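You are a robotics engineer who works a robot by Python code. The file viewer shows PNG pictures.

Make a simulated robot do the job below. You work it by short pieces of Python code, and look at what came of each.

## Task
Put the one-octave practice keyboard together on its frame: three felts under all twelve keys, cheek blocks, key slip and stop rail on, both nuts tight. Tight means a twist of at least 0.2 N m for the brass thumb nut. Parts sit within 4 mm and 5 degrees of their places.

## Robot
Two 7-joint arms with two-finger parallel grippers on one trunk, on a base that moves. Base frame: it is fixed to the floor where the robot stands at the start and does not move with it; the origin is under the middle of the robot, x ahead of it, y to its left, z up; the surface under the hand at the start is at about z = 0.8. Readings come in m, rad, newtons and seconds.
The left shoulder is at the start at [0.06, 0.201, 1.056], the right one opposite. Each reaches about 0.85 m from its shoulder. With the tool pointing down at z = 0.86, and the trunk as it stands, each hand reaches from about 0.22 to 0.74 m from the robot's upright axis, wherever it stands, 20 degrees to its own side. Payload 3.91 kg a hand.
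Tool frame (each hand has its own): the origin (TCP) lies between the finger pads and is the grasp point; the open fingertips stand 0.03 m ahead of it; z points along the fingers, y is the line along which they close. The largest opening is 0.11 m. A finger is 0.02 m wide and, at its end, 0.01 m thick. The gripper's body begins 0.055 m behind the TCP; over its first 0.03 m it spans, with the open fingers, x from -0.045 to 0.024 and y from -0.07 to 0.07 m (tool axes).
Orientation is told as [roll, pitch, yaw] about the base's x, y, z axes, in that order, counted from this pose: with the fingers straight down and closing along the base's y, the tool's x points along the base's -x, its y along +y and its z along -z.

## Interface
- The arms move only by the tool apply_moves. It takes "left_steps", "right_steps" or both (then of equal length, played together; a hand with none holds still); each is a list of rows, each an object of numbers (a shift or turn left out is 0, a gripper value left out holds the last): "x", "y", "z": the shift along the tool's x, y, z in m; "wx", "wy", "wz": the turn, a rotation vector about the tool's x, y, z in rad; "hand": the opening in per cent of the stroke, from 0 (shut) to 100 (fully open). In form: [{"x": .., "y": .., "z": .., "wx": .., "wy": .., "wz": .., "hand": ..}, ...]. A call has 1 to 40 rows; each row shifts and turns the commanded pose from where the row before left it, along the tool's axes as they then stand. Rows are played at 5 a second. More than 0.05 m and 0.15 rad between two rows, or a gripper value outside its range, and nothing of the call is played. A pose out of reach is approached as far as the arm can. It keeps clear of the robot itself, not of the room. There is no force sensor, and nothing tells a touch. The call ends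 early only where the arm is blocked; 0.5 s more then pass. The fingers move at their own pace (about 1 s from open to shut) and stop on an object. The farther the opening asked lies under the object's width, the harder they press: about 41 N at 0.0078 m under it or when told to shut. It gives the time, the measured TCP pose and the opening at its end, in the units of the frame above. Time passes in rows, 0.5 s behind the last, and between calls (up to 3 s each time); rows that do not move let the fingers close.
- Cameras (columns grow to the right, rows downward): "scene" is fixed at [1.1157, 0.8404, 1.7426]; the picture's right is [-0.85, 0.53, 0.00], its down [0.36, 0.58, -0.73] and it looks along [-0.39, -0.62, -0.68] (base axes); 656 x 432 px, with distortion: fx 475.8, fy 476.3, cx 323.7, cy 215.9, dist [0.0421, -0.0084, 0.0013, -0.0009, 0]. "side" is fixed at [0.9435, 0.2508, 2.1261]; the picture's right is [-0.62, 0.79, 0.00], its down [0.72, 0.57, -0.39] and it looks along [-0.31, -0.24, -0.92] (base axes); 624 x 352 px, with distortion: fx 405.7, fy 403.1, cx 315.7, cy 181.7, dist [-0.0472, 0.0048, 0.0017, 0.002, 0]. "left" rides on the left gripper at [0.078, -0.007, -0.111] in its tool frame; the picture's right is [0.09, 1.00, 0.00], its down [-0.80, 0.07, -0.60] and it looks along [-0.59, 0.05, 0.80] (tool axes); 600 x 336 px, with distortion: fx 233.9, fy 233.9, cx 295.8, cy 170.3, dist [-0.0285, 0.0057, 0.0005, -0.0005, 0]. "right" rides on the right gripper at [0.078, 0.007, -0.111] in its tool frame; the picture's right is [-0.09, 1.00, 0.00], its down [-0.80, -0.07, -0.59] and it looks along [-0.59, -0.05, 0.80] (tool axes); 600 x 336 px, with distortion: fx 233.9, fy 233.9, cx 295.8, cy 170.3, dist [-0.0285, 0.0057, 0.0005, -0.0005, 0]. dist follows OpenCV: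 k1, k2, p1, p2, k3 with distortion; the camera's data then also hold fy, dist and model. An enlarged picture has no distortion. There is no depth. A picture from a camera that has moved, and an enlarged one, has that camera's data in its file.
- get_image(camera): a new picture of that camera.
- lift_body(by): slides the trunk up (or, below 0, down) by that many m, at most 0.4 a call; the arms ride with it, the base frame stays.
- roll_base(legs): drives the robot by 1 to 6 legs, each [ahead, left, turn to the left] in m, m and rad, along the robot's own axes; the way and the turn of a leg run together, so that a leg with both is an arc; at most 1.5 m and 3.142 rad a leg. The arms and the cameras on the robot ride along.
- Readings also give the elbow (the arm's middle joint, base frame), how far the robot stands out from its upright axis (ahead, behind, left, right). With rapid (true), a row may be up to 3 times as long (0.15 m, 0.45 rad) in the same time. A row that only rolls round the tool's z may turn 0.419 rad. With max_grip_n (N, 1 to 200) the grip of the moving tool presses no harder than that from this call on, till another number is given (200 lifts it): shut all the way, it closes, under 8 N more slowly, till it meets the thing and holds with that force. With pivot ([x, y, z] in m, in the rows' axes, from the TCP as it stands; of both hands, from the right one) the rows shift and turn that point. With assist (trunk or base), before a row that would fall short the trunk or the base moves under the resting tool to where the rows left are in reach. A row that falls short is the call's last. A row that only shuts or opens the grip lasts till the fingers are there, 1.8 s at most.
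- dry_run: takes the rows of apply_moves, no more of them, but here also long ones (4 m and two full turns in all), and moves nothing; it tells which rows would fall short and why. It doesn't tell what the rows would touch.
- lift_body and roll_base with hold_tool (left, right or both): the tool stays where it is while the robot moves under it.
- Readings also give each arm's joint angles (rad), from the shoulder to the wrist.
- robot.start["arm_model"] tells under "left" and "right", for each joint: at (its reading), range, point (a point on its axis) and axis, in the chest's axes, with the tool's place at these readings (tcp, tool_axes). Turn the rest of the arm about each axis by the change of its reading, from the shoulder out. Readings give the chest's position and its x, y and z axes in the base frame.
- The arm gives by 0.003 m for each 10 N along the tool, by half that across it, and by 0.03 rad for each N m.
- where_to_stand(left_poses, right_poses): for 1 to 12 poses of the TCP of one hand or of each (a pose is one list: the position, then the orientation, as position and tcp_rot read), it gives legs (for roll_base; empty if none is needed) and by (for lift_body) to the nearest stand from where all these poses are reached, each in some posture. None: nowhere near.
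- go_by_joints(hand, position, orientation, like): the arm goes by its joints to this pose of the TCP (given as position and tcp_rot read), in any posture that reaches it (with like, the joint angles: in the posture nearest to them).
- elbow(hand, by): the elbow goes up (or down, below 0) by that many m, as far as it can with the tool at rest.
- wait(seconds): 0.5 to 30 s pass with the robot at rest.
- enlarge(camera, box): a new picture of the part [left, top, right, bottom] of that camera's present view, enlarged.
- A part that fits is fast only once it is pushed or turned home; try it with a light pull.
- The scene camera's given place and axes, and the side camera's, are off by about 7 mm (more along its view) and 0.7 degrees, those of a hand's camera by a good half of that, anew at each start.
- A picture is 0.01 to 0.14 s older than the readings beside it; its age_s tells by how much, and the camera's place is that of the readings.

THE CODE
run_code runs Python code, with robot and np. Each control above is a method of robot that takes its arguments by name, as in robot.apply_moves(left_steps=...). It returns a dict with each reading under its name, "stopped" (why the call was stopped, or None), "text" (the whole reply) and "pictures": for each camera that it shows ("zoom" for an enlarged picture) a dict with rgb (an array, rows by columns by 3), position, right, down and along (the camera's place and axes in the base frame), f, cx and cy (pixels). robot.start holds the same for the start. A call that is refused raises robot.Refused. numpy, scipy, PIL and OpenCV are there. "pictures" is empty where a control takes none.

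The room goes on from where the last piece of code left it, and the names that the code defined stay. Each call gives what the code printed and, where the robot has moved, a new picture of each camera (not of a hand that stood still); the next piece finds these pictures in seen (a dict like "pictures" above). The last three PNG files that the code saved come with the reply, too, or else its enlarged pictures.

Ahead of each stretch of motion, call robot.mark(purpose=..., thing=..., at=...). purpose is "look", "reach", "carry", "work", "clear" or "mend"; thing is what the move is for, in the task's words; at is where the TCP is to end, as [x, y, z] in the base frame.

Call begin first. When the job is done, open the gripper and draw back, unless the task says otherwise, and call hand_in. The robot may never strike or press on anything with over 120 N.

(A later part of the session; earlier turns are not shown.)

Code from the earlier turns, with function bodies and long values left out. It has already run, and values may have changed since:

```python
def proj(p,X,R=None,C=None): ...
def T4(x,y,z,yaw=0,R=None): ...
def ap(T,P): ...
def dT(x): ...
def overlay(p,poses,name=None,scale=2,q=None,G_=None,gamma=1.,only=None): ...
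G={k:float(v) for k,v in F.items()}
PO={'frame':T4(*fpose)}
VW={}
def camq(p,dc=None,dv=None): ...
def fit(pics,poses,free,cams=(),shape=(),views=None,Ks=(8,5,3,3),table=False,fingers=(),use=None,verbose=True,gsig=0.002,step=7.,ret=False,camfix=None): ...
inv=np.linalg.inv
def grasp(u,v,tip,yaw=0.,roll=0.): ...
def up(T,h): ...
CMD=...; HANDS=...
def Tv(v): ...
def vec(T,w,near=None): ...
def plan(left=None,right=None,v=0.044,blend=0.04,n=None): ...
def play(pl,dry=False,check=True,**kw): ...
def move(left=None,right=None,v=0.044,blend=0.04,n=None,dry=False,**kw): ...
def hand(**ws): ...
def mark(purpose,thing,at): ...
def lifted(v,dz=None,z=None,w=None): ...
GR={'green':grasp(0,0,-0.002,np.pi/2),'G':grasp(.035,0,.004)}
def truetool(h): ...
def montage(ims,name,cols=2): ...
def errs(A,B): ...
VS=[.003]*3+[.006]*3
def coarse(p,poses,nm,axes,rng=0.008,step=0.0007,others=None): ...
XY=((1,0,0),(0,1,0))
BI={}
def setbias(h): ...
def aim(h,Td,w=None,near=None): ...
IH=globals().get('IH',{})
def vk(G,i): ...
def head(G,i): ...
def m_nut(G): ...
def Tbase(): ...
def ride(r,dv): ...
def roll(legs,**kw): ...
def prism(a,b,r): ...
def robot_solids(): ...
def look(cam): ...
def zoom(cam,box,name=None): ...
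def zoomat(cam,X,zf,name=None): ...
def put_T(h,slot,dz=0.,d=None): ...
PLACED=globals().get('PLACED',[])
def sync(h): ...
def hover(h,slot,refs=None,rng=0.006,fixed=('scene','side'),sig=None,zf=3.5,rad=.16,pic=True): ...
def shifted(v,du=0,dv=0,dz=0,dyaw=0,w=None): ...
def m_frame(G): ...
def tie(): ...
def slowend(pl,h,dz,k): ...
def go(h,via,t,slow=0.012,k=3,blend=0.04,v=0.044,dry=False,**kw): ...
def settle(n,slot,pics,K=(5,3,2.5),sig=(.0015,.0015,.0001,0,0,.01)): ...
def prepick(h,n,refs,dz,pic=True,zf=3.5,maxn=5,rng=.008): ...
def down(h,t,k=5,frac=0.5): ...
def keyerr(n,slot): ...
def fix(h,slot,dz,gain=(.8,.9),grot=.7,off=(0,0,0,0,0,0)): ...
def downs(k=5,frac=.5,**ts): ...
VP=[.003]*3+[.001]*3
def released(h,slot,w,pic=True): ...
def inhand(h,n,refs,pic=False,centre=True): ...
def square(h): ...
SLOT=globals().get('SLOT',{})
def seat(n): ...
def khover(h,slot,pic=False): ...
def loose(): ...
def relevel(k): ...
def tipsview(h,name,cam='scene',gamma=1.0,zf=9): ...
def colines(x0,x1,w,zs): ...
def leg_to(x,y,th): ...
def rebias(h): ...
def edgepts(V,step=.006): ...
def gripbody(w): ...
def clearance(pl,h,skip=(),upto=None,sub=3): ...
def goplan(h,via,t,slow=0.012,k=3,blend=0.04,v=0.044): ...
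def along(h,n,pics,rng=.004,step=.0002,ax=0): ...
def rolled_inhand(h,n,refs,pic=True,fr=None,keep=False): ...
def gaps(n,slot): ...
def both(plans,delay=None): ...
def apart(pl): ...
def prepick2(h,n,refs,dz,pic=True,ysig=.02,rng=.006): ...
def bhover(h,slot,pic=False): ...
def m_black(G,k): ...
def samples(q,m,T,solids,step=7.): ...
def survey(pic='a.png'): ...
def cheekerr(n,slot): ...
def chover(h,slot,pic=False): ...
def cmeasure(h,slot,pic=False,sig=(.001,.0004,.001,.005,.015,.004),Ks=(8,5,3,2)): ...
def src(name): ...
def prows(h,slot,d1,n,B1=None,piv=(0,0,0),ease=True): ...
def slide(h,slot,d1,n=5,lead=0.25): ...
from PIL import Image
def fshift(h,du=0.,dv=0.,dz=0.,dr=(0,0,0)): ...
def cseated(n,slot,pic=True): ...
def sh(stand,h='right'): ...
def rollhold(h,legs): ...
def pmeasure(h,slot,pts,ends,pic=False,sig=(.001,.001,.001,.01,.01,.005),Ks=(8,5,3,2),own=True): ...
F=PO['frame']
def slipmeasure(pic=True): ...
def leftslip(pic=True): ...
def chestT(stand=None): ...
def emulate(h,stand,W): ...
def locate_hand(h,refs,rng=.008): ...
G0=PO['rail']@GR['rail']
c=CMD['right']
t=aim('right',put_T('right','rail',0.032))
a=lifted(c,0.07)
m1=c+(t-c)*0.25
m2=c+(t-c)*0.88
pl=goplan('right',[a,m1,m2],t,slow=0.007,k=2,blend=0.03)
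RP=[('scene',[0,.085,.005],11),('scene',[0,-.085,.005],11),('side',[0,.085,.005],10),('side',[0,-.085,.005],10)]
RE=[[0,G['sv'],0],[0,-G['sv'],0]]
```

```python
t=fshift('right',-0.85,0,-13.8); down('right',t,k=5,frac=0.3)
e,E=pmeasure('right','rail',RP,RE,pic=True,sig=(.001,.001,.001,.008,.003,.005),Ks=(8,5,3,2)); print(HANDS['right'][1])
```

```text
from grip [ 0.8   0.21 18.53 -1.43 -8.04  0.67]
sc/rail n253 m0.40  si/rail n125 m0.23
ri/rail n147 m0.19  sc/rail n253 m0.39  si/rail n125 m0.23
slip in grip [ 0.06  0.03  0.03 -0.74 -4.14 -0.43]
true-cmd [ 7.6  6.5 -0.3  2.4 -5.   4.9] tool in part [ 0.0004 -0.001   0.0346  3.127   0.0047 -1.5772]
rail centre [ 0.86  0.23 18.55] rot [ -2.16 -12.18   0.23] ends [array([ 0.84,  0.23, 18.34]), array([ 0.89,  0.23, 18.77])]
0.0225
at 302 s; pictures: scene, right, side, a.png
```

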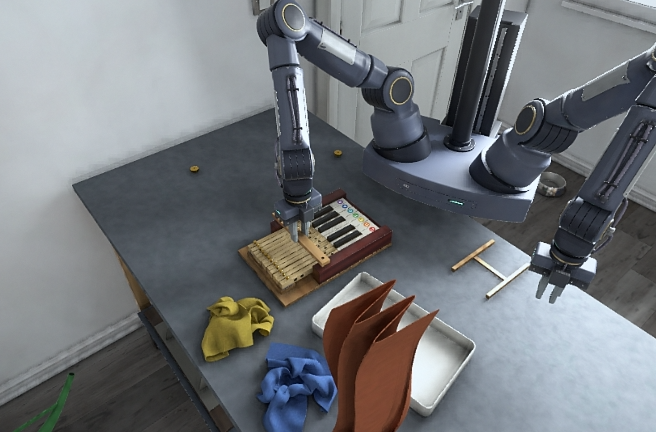

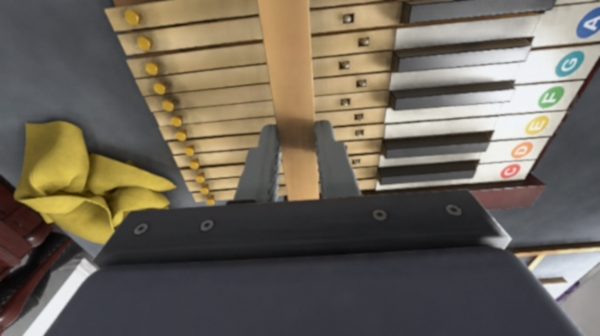

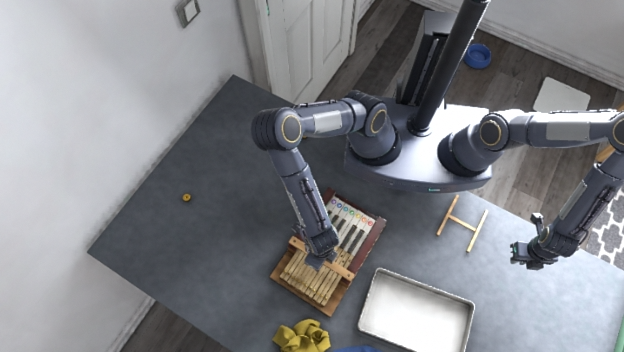

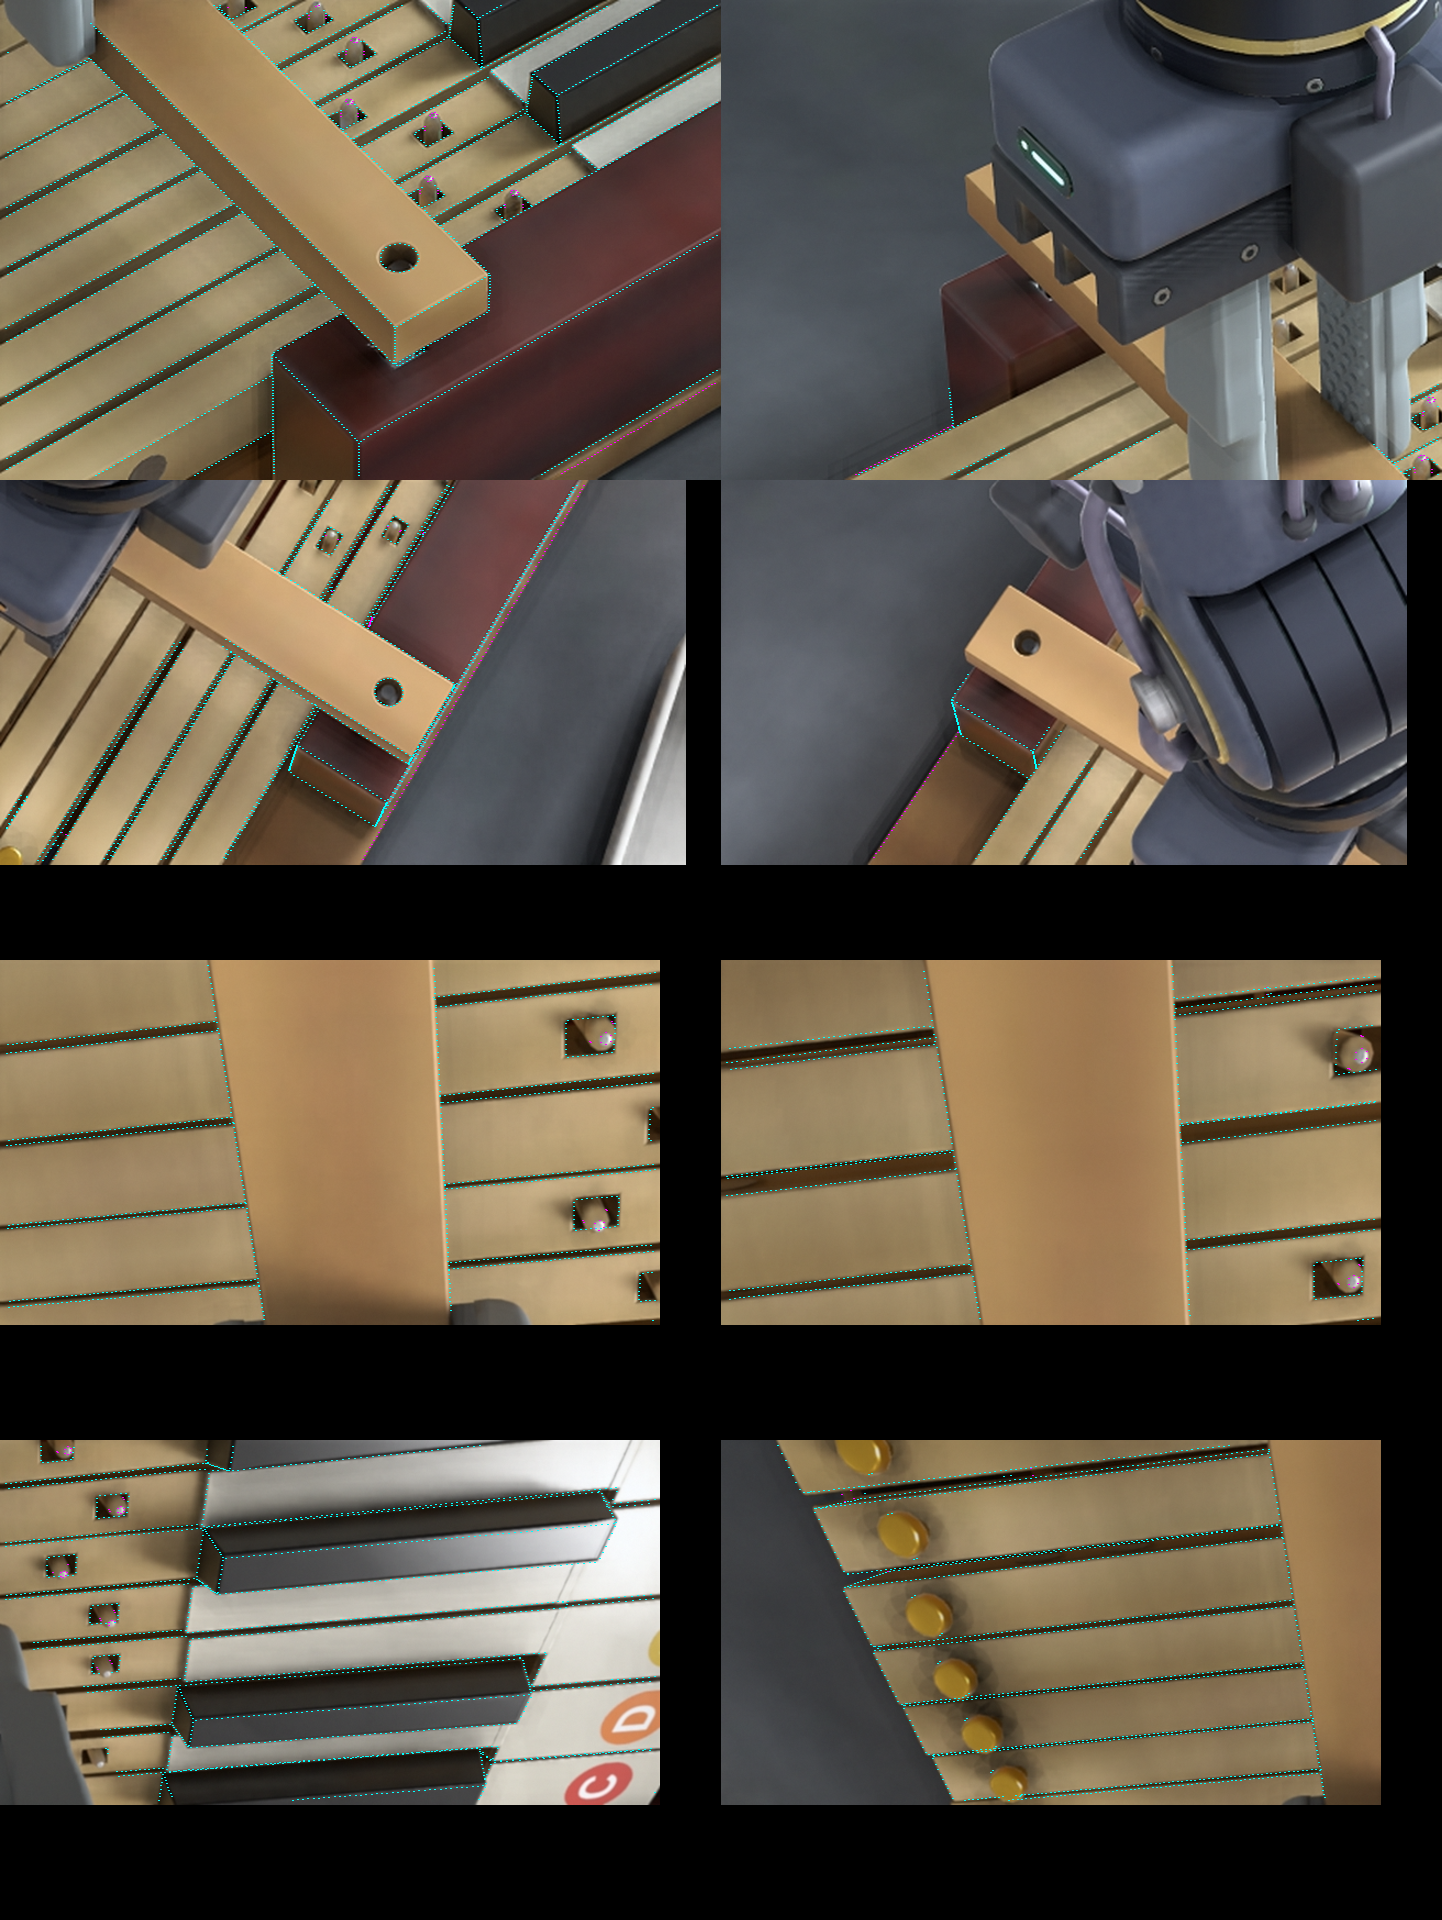

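```python
t=fshift('right',-1.0,-0.15,-2.2); move(right=[t],n=2)
e,E=pmeasure('right','rail',RP,RE,pic=False,sig=(.001,.001,.001,.008,.003,.005),Ks=(8,5,3,2))
if all(-0.7<x[0]<0.3 and abs(x[1])<0.5 for x in E):
    t=fshift('right',(-0.15-e[0])*.5,-e[1]*.5,-5.5); move(right=[t],n=3)
    e,E=pmeasure('right','rail',RP,RE,pic=False,sig=(.001,.001,.003,.03,.003,.005),Ks=(12,8,5,3,2))
```

```text
from grip [ -0.85  -0.35  16.96  -2.59 -13.53   0.62]
sc/rail n255 m0.43  si/rail n125 m0.17
ri/rail n144 m0.32  sc/rail n253 m0.40  si/rail n125 m0.17
slip in grip [ 0.03 -0.03  0.17 -0.56 -2.07 -0.49]
true-cmd [ 6.9  6.   0.3  1.  -4.6  5.3] tool in part [ 0.0004 -0.001   0.0345  3.125   0.0053 -1.5767]
rail centre [-0.82 -0.38 17.13] rot [ -3.15 -15.61   0.13] ends [array([-0.83, -0.38, 16.82]), array([-0.81, -0.38, 17.44])]
at 303 s; pictures: scene, side, a.png
```

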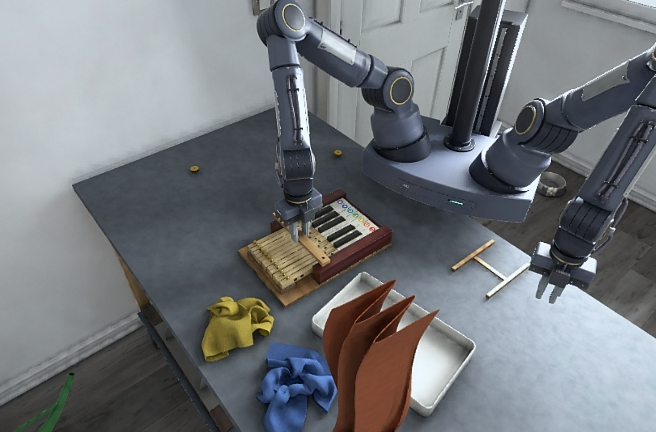

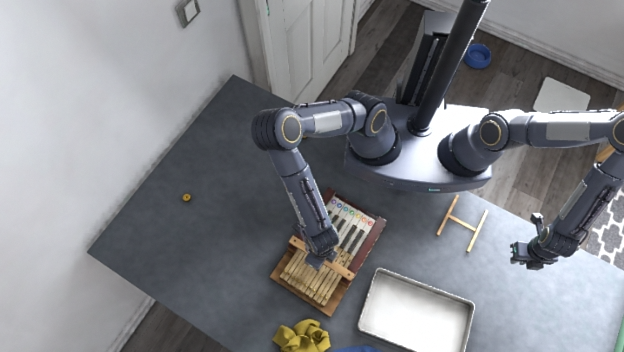

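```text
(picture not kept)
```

```python
t=fshift('right',0.25,0.15,-5.5); down('right',t,k=4,frac=0.2)
e,E=pmeasure('right','rail',RP,RE,pic=False,sig=(.001,.001,.003,.03,.003,.005),Ks=(12,8,5,3,2))
```

```text
from grip [ -0.19  -0.65  12.26  -1.24 -16.05  -0.31]
sc/rail n253 m0.38  si/rail n125 m0.26
ri/rail n72 m0.45  sc/rail n253 m0.37  si/rail n125 m0.24
slip in grip [ 0.41  0.15  0.82 -7.81 -1.76  2.97]
true-cmd [ 7.3  5.5  0.9  0.6 -6.5  4.9] tool in part [ 0.     -0.0014  0.0336  3.1231  0.0131 -1.5797]
rail centre [ 0.21 -0.5  13.08] rot [ -9.07 -17.81   2.6 ] ends [array([-0.04, -0.5 , 12.19]), array([ 0.46, -0.5 , 13.98])]
at 304 s; pictures: scene, right, side, a.png
```

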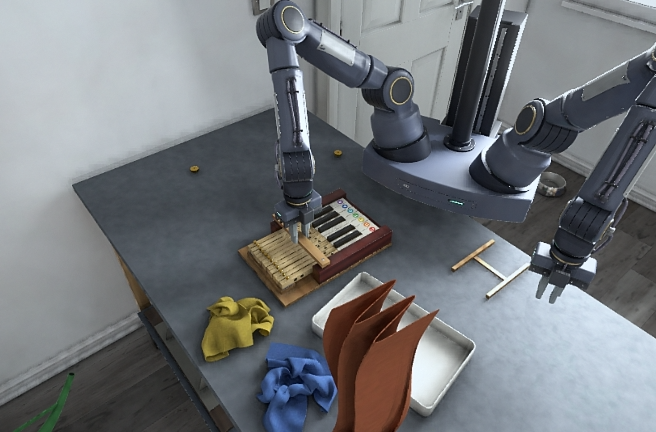

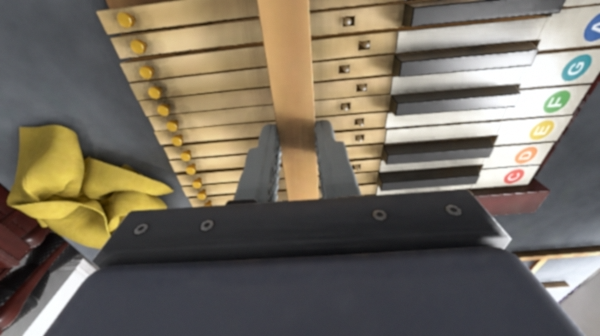

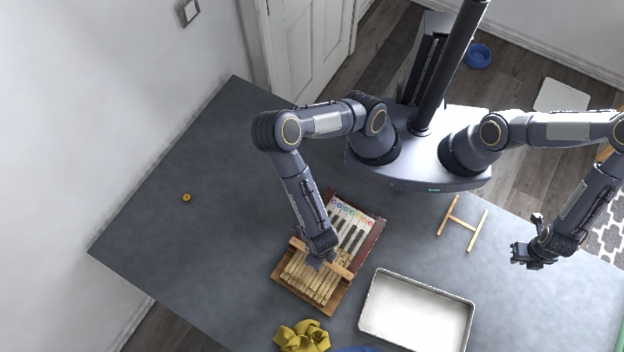

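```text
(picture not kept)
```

```python
from PIL import ImageDraw
def rawover(p,segs,scale=1.15,col=(0,255,255)):
    im=Image.fromarray(p['rgb']).resize((int(p['rgb'].shape[1]*scale),int(p['rgb'].shape[0]*scale)),Image.BICUBIC); d=ImageDraw.Draw(im)
    for S_,cc in segs:
        for a,b in S_:
            n=max(2,int(np.linalg.norm(np.array(b)-a)/0.0007)); X=np.linspace(a,b,n); uv=(proj(camq(p),X)+0.5)*scale-0.5
            for u,v in uv: d.point((u,v),fill=cc)
    return im
def railsegs(T):
    w,l,h=G['rw'],G['rl'],G['rh']; C=[ap(T,[x,y,z]) for z in (0,h) for x,y in ((-w,-l),(w,-l),(w,l),(-w,l))]
    S_=[(C[i],C[(i+1)%4]) for i in range(4)]+[(C[4+i],C[4+(i+1)%4]) for i in range(4)]+[(C[i],C[4+i]) for i in range(4)]
    for s in (1,-1):
        R=[ap(T,[G['rr']*np.cos(a),s*G['sv']+G['rr']*np.sin(a),h]) for a in np.linspace(0,2*np.pi,17)]; S_+=list(zip(R[:-1],R[1:]))
    return S_
Pg=PO['rail']; Pl=F@seat('rail')@dT(np.array([-0.19,-0.6,12.2,-1.2,-16,-0.3])*1e-3)
A=[zoomat('scene',ap(Pg,[0.01,-.1,.005]),20),zoomat('side',ap(Pg,[0,-.1,.005]),20),zoomat('scene',ap(Pg,[0,.1,.005]),20),zoomat('side',ap(Pg,[0,.1,.005]),20)]
montage([rawover(p,[(railsegs(Pg),(255,0,0)),(railsegs(Pl),(0,255,255))]) for p in A],'a.png')
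```

```text
at 304 s; pictures: a.png
```

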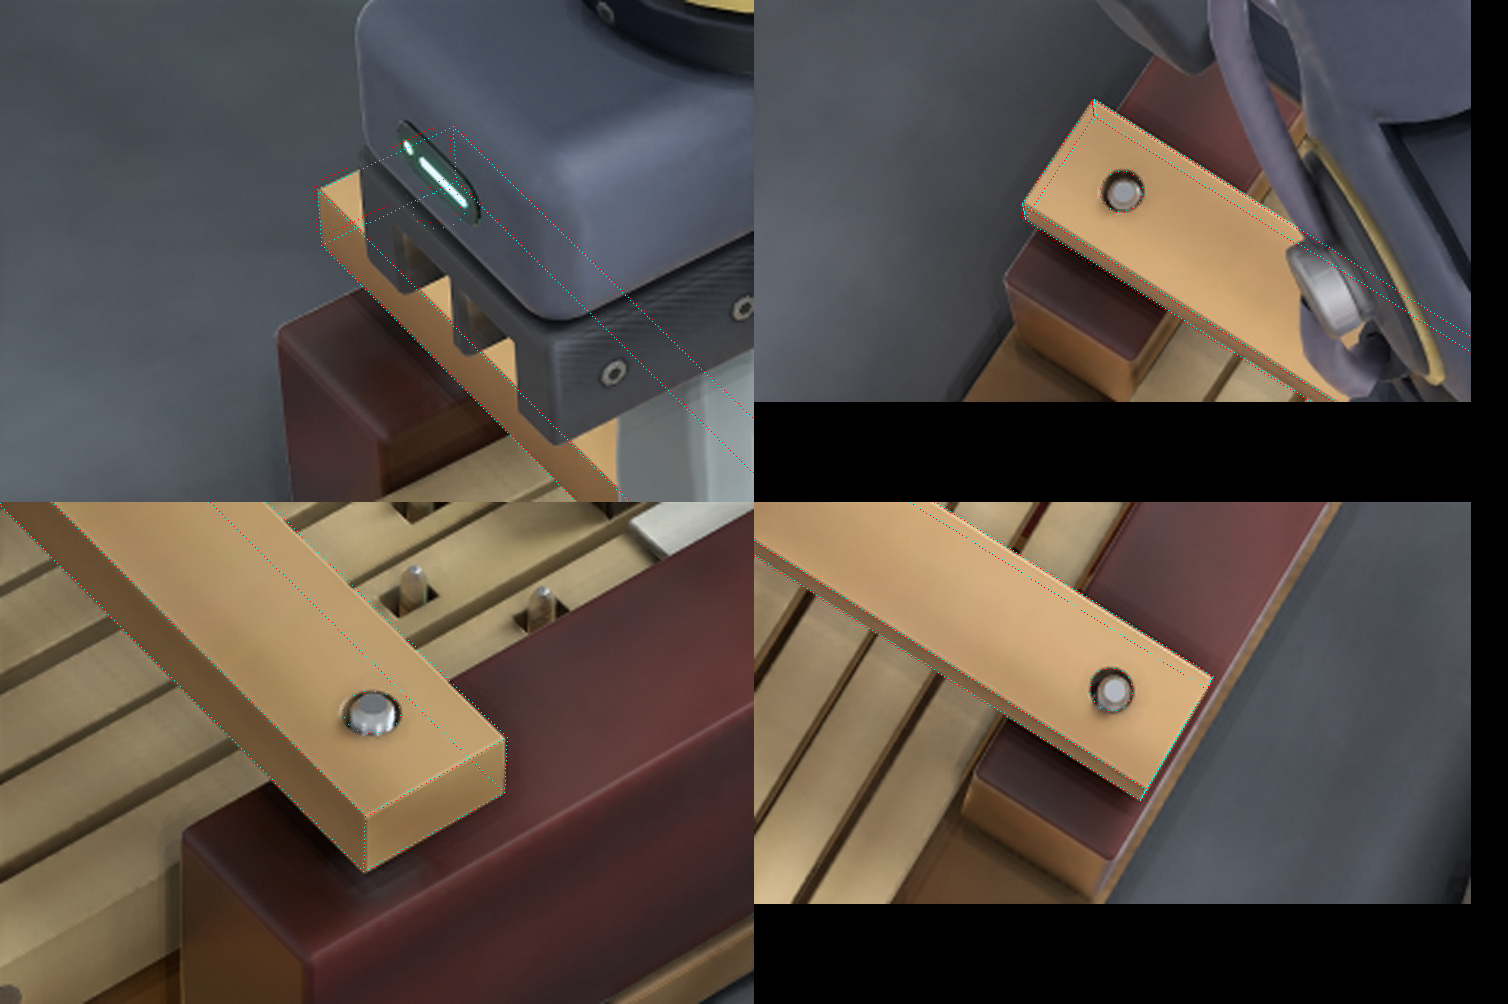

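```python
IH['right']=('rail',inv(truetool('right'))@Pl)
t=fshift('right',0.,0.3,-5.5); down('right',t,k=3,frac=0.3)
e,E=pmeasure('right','rail',RP,RE,pic=False,sig=(.001,.001,.003,.03,.003,.005),Ks=(12,8,5,3,2))
Pg=PO['rail']
A=[zoomat('scene',ap(Pg,[0.01,-.1,.005]),20),zoomat('side',ap(Pg,[0,-.1,.005]),20),zoomat('scene',ap(Pg,[0,.1,.005]),20),zoomat('side',ap(Pg,[0,.1,.005]),20)]
montage([rawover(p,[(railsegs(Pg),(0,255,255))]) for p in A],'a.png')
```

```text
from grip [ -0.25  -0.02   7.09  -3.37 -15.33  -0.39]
sc/rail n251 m0.35  si/rail n125 m0.31
ri/rail n71 m0.49  sc/rail n251 m0.33  si/rail n125 m0.28
slip in grip [ 0.42 -0.    1.01 -7.95 -2.73  2.95]
true-cmd [ 7.3  5.9  1.3  1.2 -4.4  4.8] tool in part [ 0.0001 -0.0013  0.0335  3.1222  0.0132 -1.5797]
rail centre [ 0.16 -0.02  8.1 ] rot [-11.35 -18.05   2.5 ] ends [array([-0.08, -0.02,  6.98]), array([ 0.4 , -0.01,  9.22])]
at 305 s; pictures: scene, right, side, a.png
```

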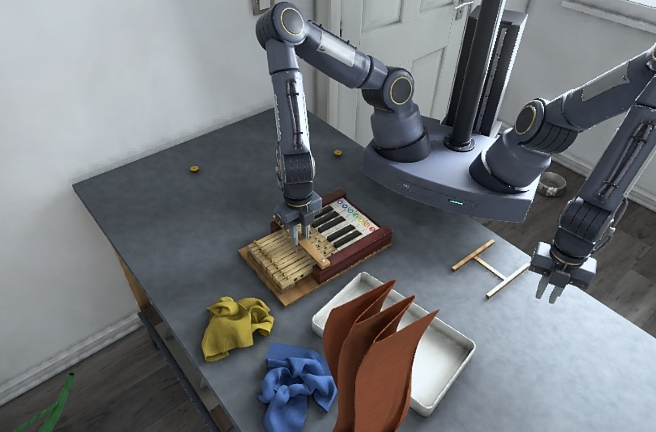

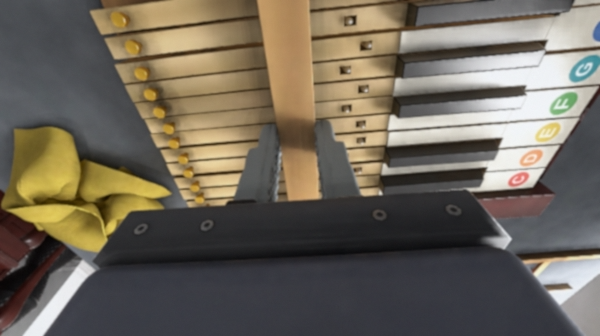

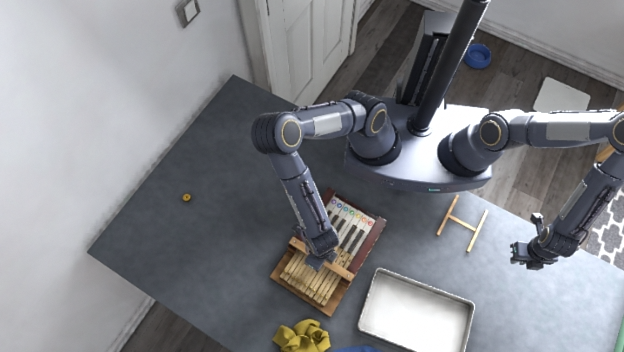

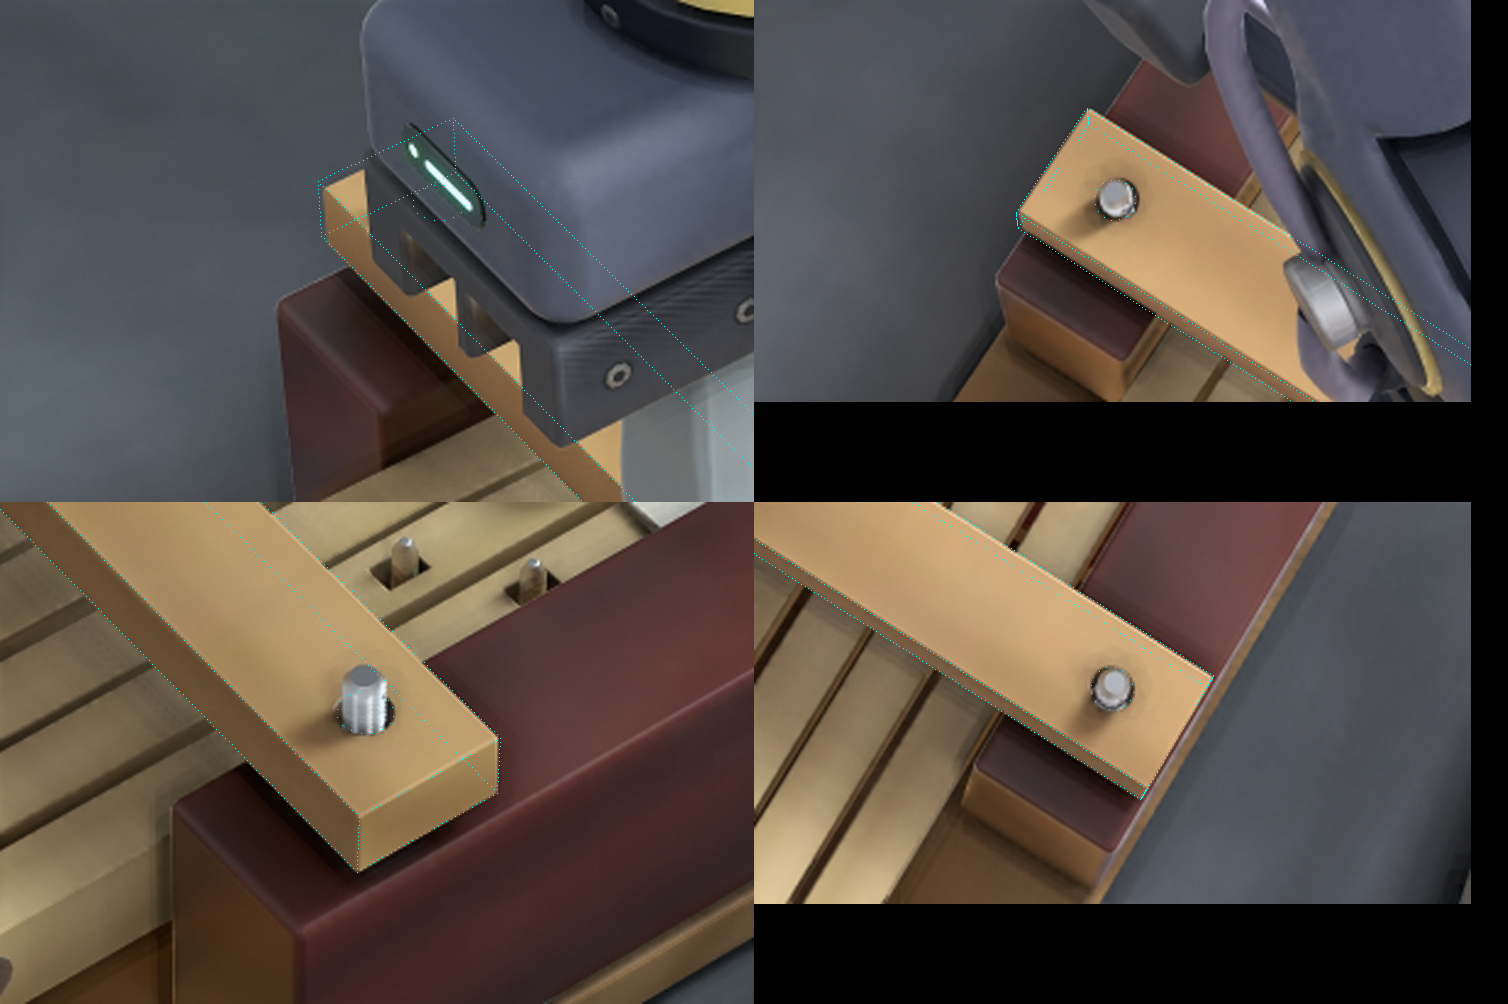

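```python
t=fshift('right',0.,0.,-6.2); move(right=[t],n=3)
print('reading-cmd',np.round((vec(HANDS['right'][0],0,CMD['right'][5])-CMD['right'])[:6]*1000,1))
mark('clear','stop rail',CMD['right']); hand(right=0.036); IH.pop('right')
PO['rail']=up(F@seat('rail'),0.001); Pg=PO['rail']
T=[zoomat(c,ap(Pg,p),z) for c,p,z in RP]; fit(T,PO,{'rail':[.001,.001,.001,.004,.004,.004]},Ks=(8,5,3,2),use=['rail']); print(errs(PO['rail'],F@seat('rail')))
PLACED.append('rail'); SLOT['rail']='rail'; Pg=PO['rail']
A=[zoomat('scene',ap(Pg,[0.01,-.1,.005]),20),zoomat('side',ap(Pg,[0,-.1,.005]),20),zoomat('scene',ap(Pg,[0,.1,.005]),20),zoomat('side',ap(Pg,[0,.1,.005]),20)]
montage([rawover(p,[(railsegs(Pg),(0,255,255))]) for p in A],'a.png')
N=[zoomat(c,ap(PO[n],[0,0,.006]),24) for n in ('nut1','nut2') for c in ('scene','side')]
montage([overlay(p,PO,scale=1.1) for p in N],'b.png'); print(src('m_nut'))
```

```text
reading-cmd [ 7.9  6.   2.1  2.  -4.4  6.1]
sc/rail n275 m0.41  si/rail n119 m0.33
[-0.19 -0.02  2.39 -2.18 -5.5  -1.55]
('lib1.py', "def m_nut(G):\n    m=Model(); m.circle(0,0,G['nr'],G['nh'],24); m.circle(0,0,G['nr'],0,24); m.circle(0,0,G['ni'],G['nh'],12); m.cyl(0,0,G['nr'],0,G['nh'])\n    m.sol[-1]=[(G['nr']*.99*np.cos(a),G['nr']*.99*np.sin(a),w) for a in np.arange(24)*np.pi/12 for w in (0,G['nh'])]\n    return m.done()")
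at 306 s; pictures: scene, right, side, a.png, b.png
```

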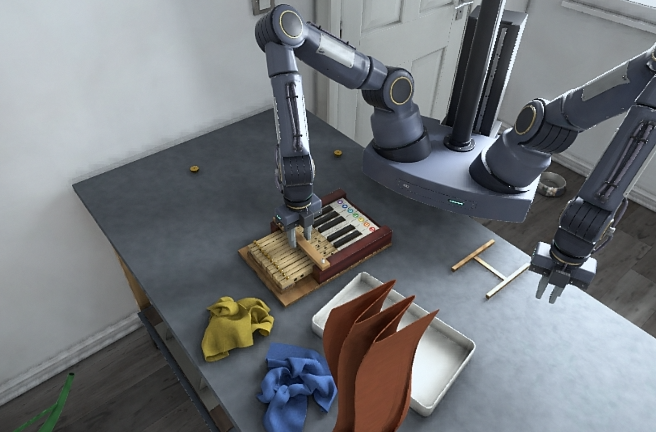

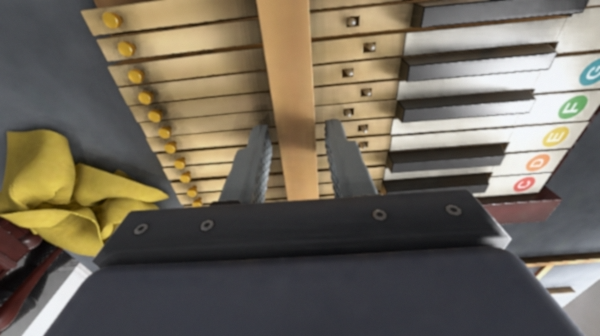

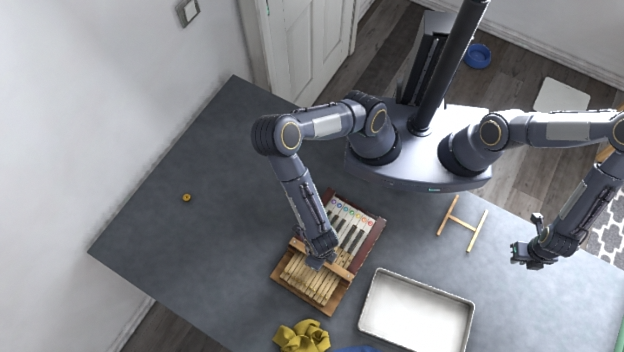

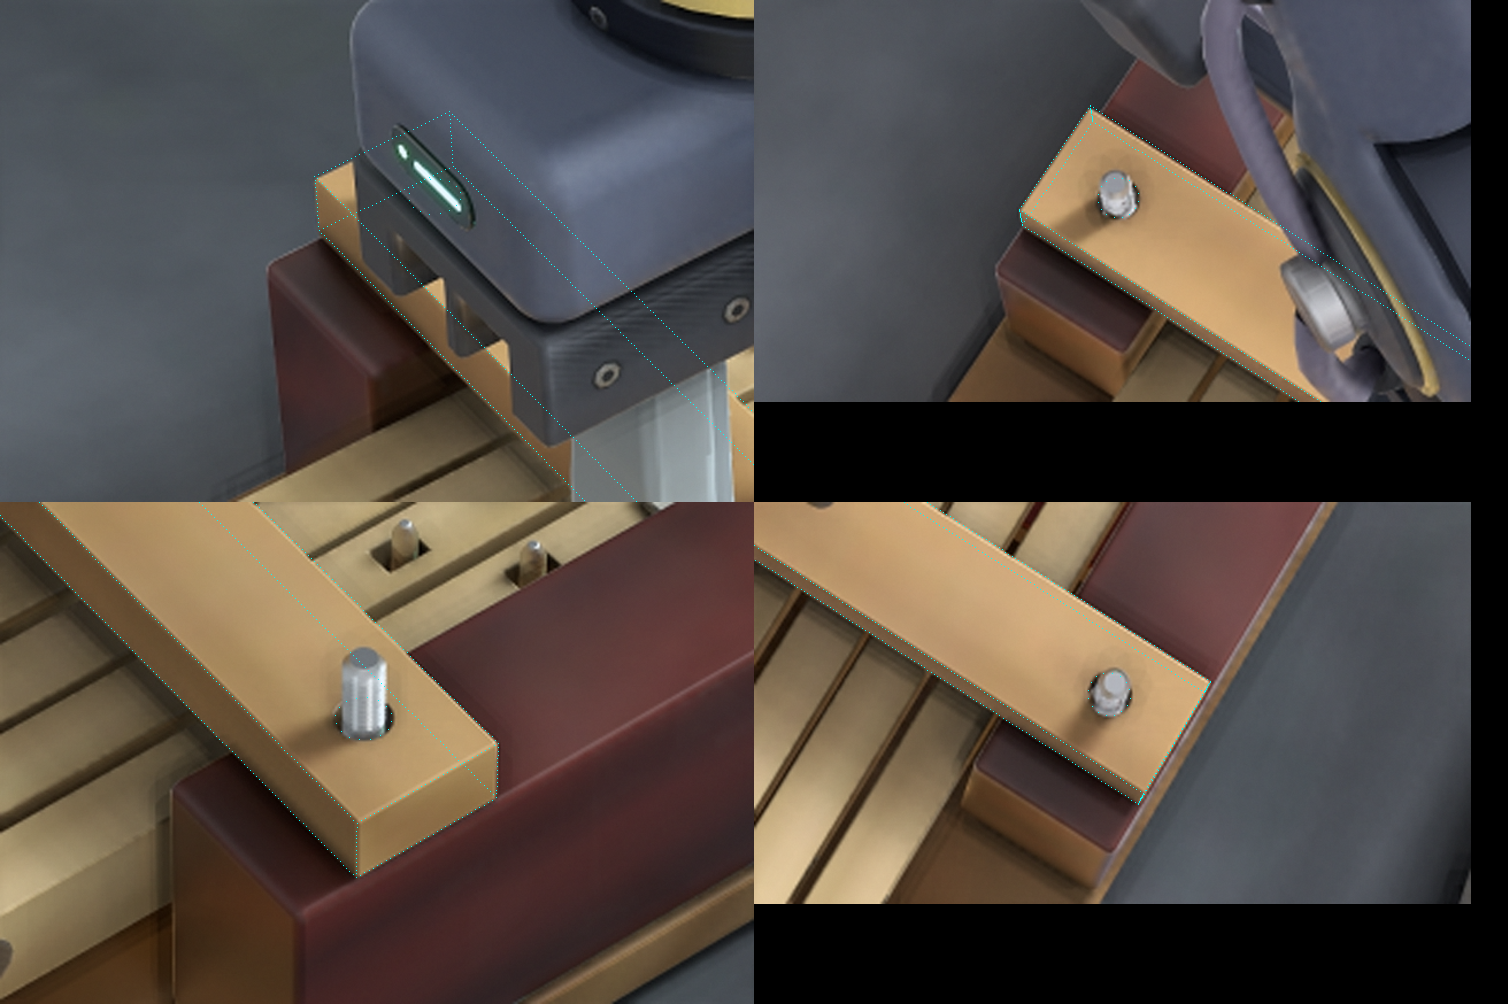

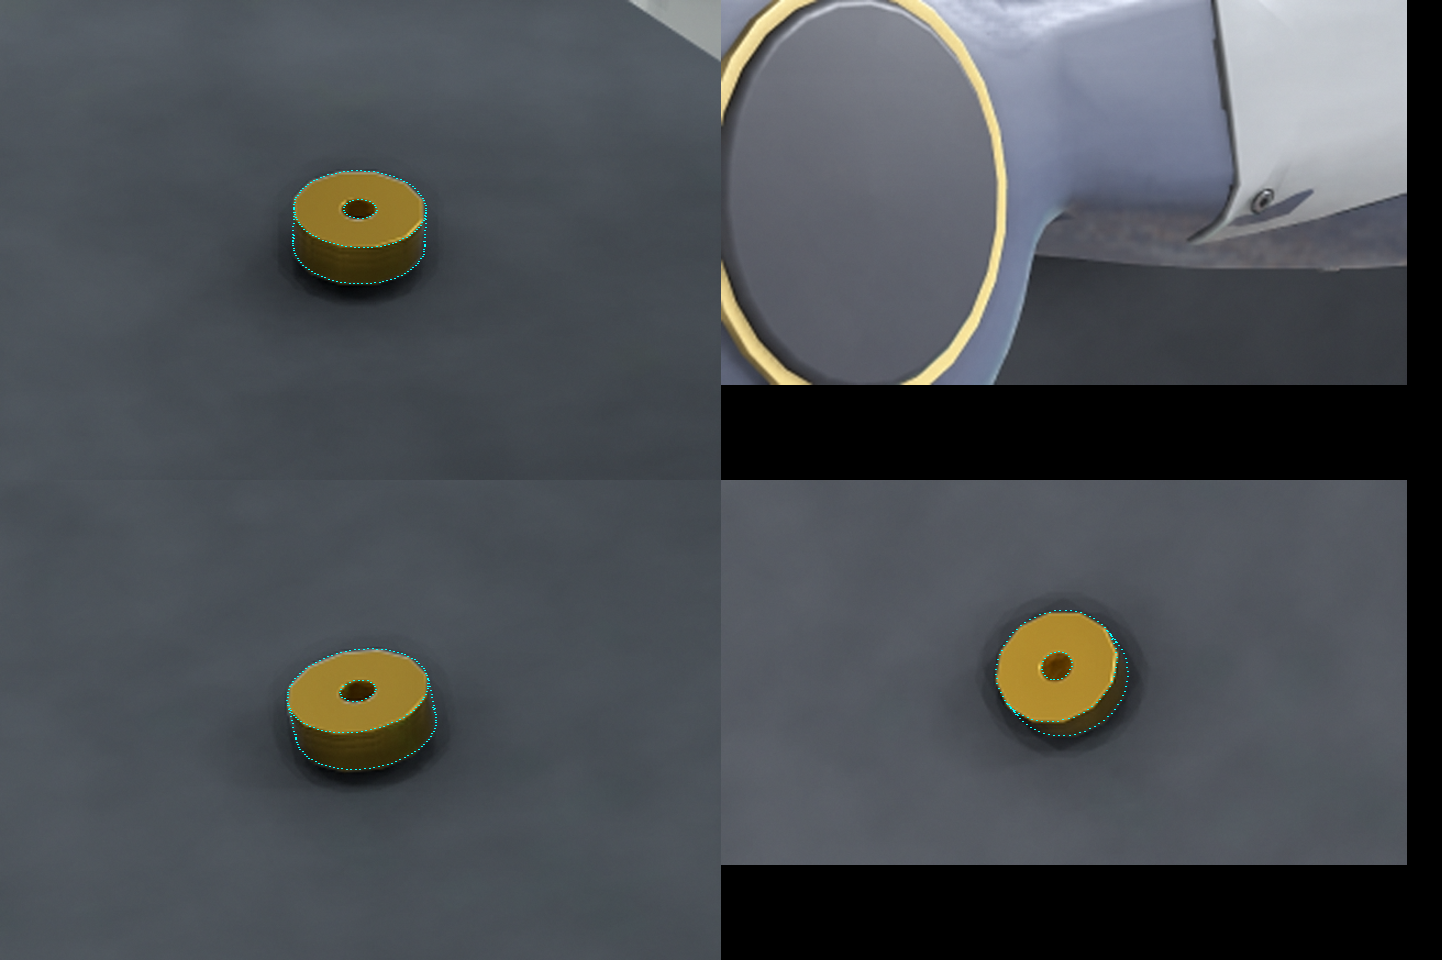

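```python
def polyphase(p,Tn,z=None,dbg=False):
    "yaw of a flat's normal (mod 30 deg), centre and radius of the nut's top face, from its outline"
    from scipy.ndimage import map_coordinates,gaussian_filter
    z=G['nh'] if z is None else z; im=gaussian_filter(p['rgb'].astype(float),(0.8,0.8,0)); A=np.linspace(0,2*np.pi,180,endpoint=False); Rr=np.linspace(0.0095,0.0155,121); c=Tn[:3,3]+Tn[:3,2]*z; out=[]
    for a in A:
        X=c+np.c_[Rr*np.cos(a),Rr*np.sin(a),0*Rr]; uv=proj(camq(p),X); v=np.stack([map_coordinates(im[...,k],[uv[:,1],uv[:,0]],order=1,mode='nearest') for k in range(3)],1)
        g=np.linalg.norm(v[6:]-v[:-6],axis=1); i=np.argmax(g); out.append((a,Rr[i+3],g[i]))
    o=np.array(out); best=None
    for ph in np.radians(np.arange(0,30,0.5)):
        f=1/np.cos((o[:,0]-ph+np.pi/12)%(np.pi/6)-np.pi/12); M=np.c_[f,np.cos(o[:,0]),np.sin(o[:,0])]; w=np.ones(len(o))
        for it in range(6):
            x=np.linalg.lstsq(M*w[:,None],o[:,1]*w,rcond=None)[0]; r=o[:,1]-M@x; w=1/np.sqrt(1+(r/0.00015)**2)
        cst=np.log1p((r/0.00015)**2).sum()
        if best is None or cst<best[0]: best=(cst,ph,x,np.median(np.abs(r)))
    return np.degrees(best[1]),best[2]*1000,best[3]*1000
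print(polyphase(N[3],PO['nut2']),polyphase(N[2],PO['nut2']),polyphase(N[0],PO['nut1']))
```

```text
(np.float64(6.5), array([12.5872,  0.1061,  0.3292]), np.float64(0.051409608661050904)) (np.float64(7.499999999999999), array([12.6332,  0.0574,  0.3483]), np.float64(0.0725872320799844)) (np.float64(28.0), array([12.6456,  0.1376,  0.0956]), np.float64(0.05990037759518504))
at 306 s; pictures: none, as the robot has not moved
```

```python
def setnut(n,ph,dx): 
    p=PO[n][:3,3].copy(); p[:2]+=np.array(dx)*1e-3; PO[n]=T4(*p,np.radians(ph))
setnut('nut2',97,(0.08,0.34)); setnut('nut1',-32,(0.14,0.1))
GR['nut1']=GR['nut2']=grasp(0,0,.0035); G0=PO['nut2']@GR['nut2']
BI['right']=np.array([8.5,6.5,-1,0,-3,5])*1e-3
c=CMD['right']; t=aim('right',up(G0,0.028),0.046); a=lifted(c,0.04); m1=c+(t-c)*0.14; m1[2]=0.94; m2=c+(t-c)*0.8; m2[2]=0.92
pl=plan(right=[a,m1,m2,t],blend=0.02); print(np.round(pl['right'],3)); play(pl,dry=True); clearance(pl,'right')
```

```text
[[ 0.703  0.084  0.903  0.     0.002  1.655  0.036]
 [ 0.706  0.072  0.93   0.     0.002  1.656  0.036]
 [ 0.715  0.03   0.937  0.     0.002  1.658  0.036]
 [ 0.724 -0.013  0.938  0.     0.003  1.661  0.036]
 [ 0.732 -0.056  0.936  0.     0.003  1.664  0.036]
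 [ 0.741 -0.099  0.933  0.     0.003  1.667  0.036]
 [ 0.75  -0.142  0.931  0.     0.003  1.67   0.046]
 [ 0.759 -0.185  0.928  0.     0.003  1.672  0.046]
 [ 0.768 -0.228  0.926  0.     0.003  1.675  0.046]
 [ 0.777 -0.271  0.923  0.     0.003  1.678  0.046]
 [ 0.786 -0.314  0.92   0.     0.003  1.681  0.046]
 [ 0.794 -0.353  0.902  0.     0.003  1.683  0.046]
 [ 0.802 -0.391  0.881  0.     0.003  1.686  0.046]
 [ 0.807 -0.415  0.867  0.     0.003  1.687  0.046]
 [ 0.809 -0.424  0.862  0.     0.003  1.688  0.046]]
15 rows; every row is in reach
15 rows; gaps: hand-rail 4.8 @1.0; hand-frame 9.4 @0.0; hand-k4 11.1 @0.0; hand-F 11.2 @0.0; hand-E 11.3 @0.0; hand-G 11.3 @0.0; hand-k2 16.2 @0.0; hand-k3 17.1 @0.0; hand-nut2 19.0 @15.0; hand-A 29.3 @0.0; hand-D 29.6 @0.0; hand-red 29.9 @0.0
at 306 s; pictures: scene, side
```

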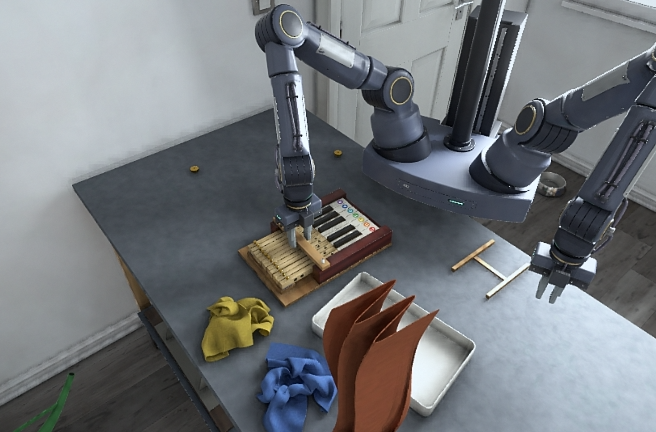

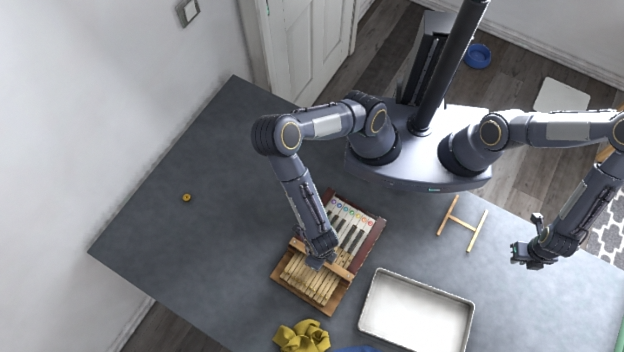

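```python
mark('reach','brass thumb nut',G0[:3,3]); play(pl)
print('reading-cmd',np.round((vec(HANDS['right'][0],0,CMD['right'][5])-CMD['right'])[:6]*1000,1))
def nutview(h,n,dz,pic=True):
    b=look(h); VW[b['view']]=np.zeros(6); d=coarse(b,PO,[n],XY,0.008); VW[b['view']][:3]-=d
    T=[zoomat(h,ap(PO[n],[0,0,.008]),6)]; fit(T,PO,{},views=[.003,.003,.0012,.001,.001,.001],Ks=(10,6,4,3),use=[n]); setbias(h)
    print('view',np.round(VW[b['view']]*1000,1),'tool vs wanted',errs(truetool(h),up(PO[n]@GR[n],dz)),'true-cmd',np.round(BI[h]*1000,1)); print('polygon',polyphase(T[0],PO[n]))
    if pic: montage([overlay(p,PO,scale=1.2) for p in T+[zoomat('scene',ap(PO[n],[0,0,.02]),12)]],'a.png')
print(VP,VS); nutview('right','nut2',0.028); tipsview('right','b.png')
```

```text
reading-cmd [12.6  6.8 -2.   0.  -8.   9. ]
[0.003, 0.003, 0.003, 0.001, 0.001, 0.001] [0.003, 0.003, 0.003, 0.006, 0.006, 0.006]
ri/nut2 n187 m0.97
view [-2.7  1.9  0.9  0.3 -0.   0. ] tool vs wanted [-0.85 -3.82  0.34 -0.44 -2.67 -2.24] true-cmd [12.2  7.8 -1.3  0.4 -5.7  7.2]
polygon (np.float64(7.0), array([12.6156,  0.0016,  0.033 ]), np.float64(0.017186624386828463))
at 311 s; pictures: scene, right, side, a.png, b.png
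```

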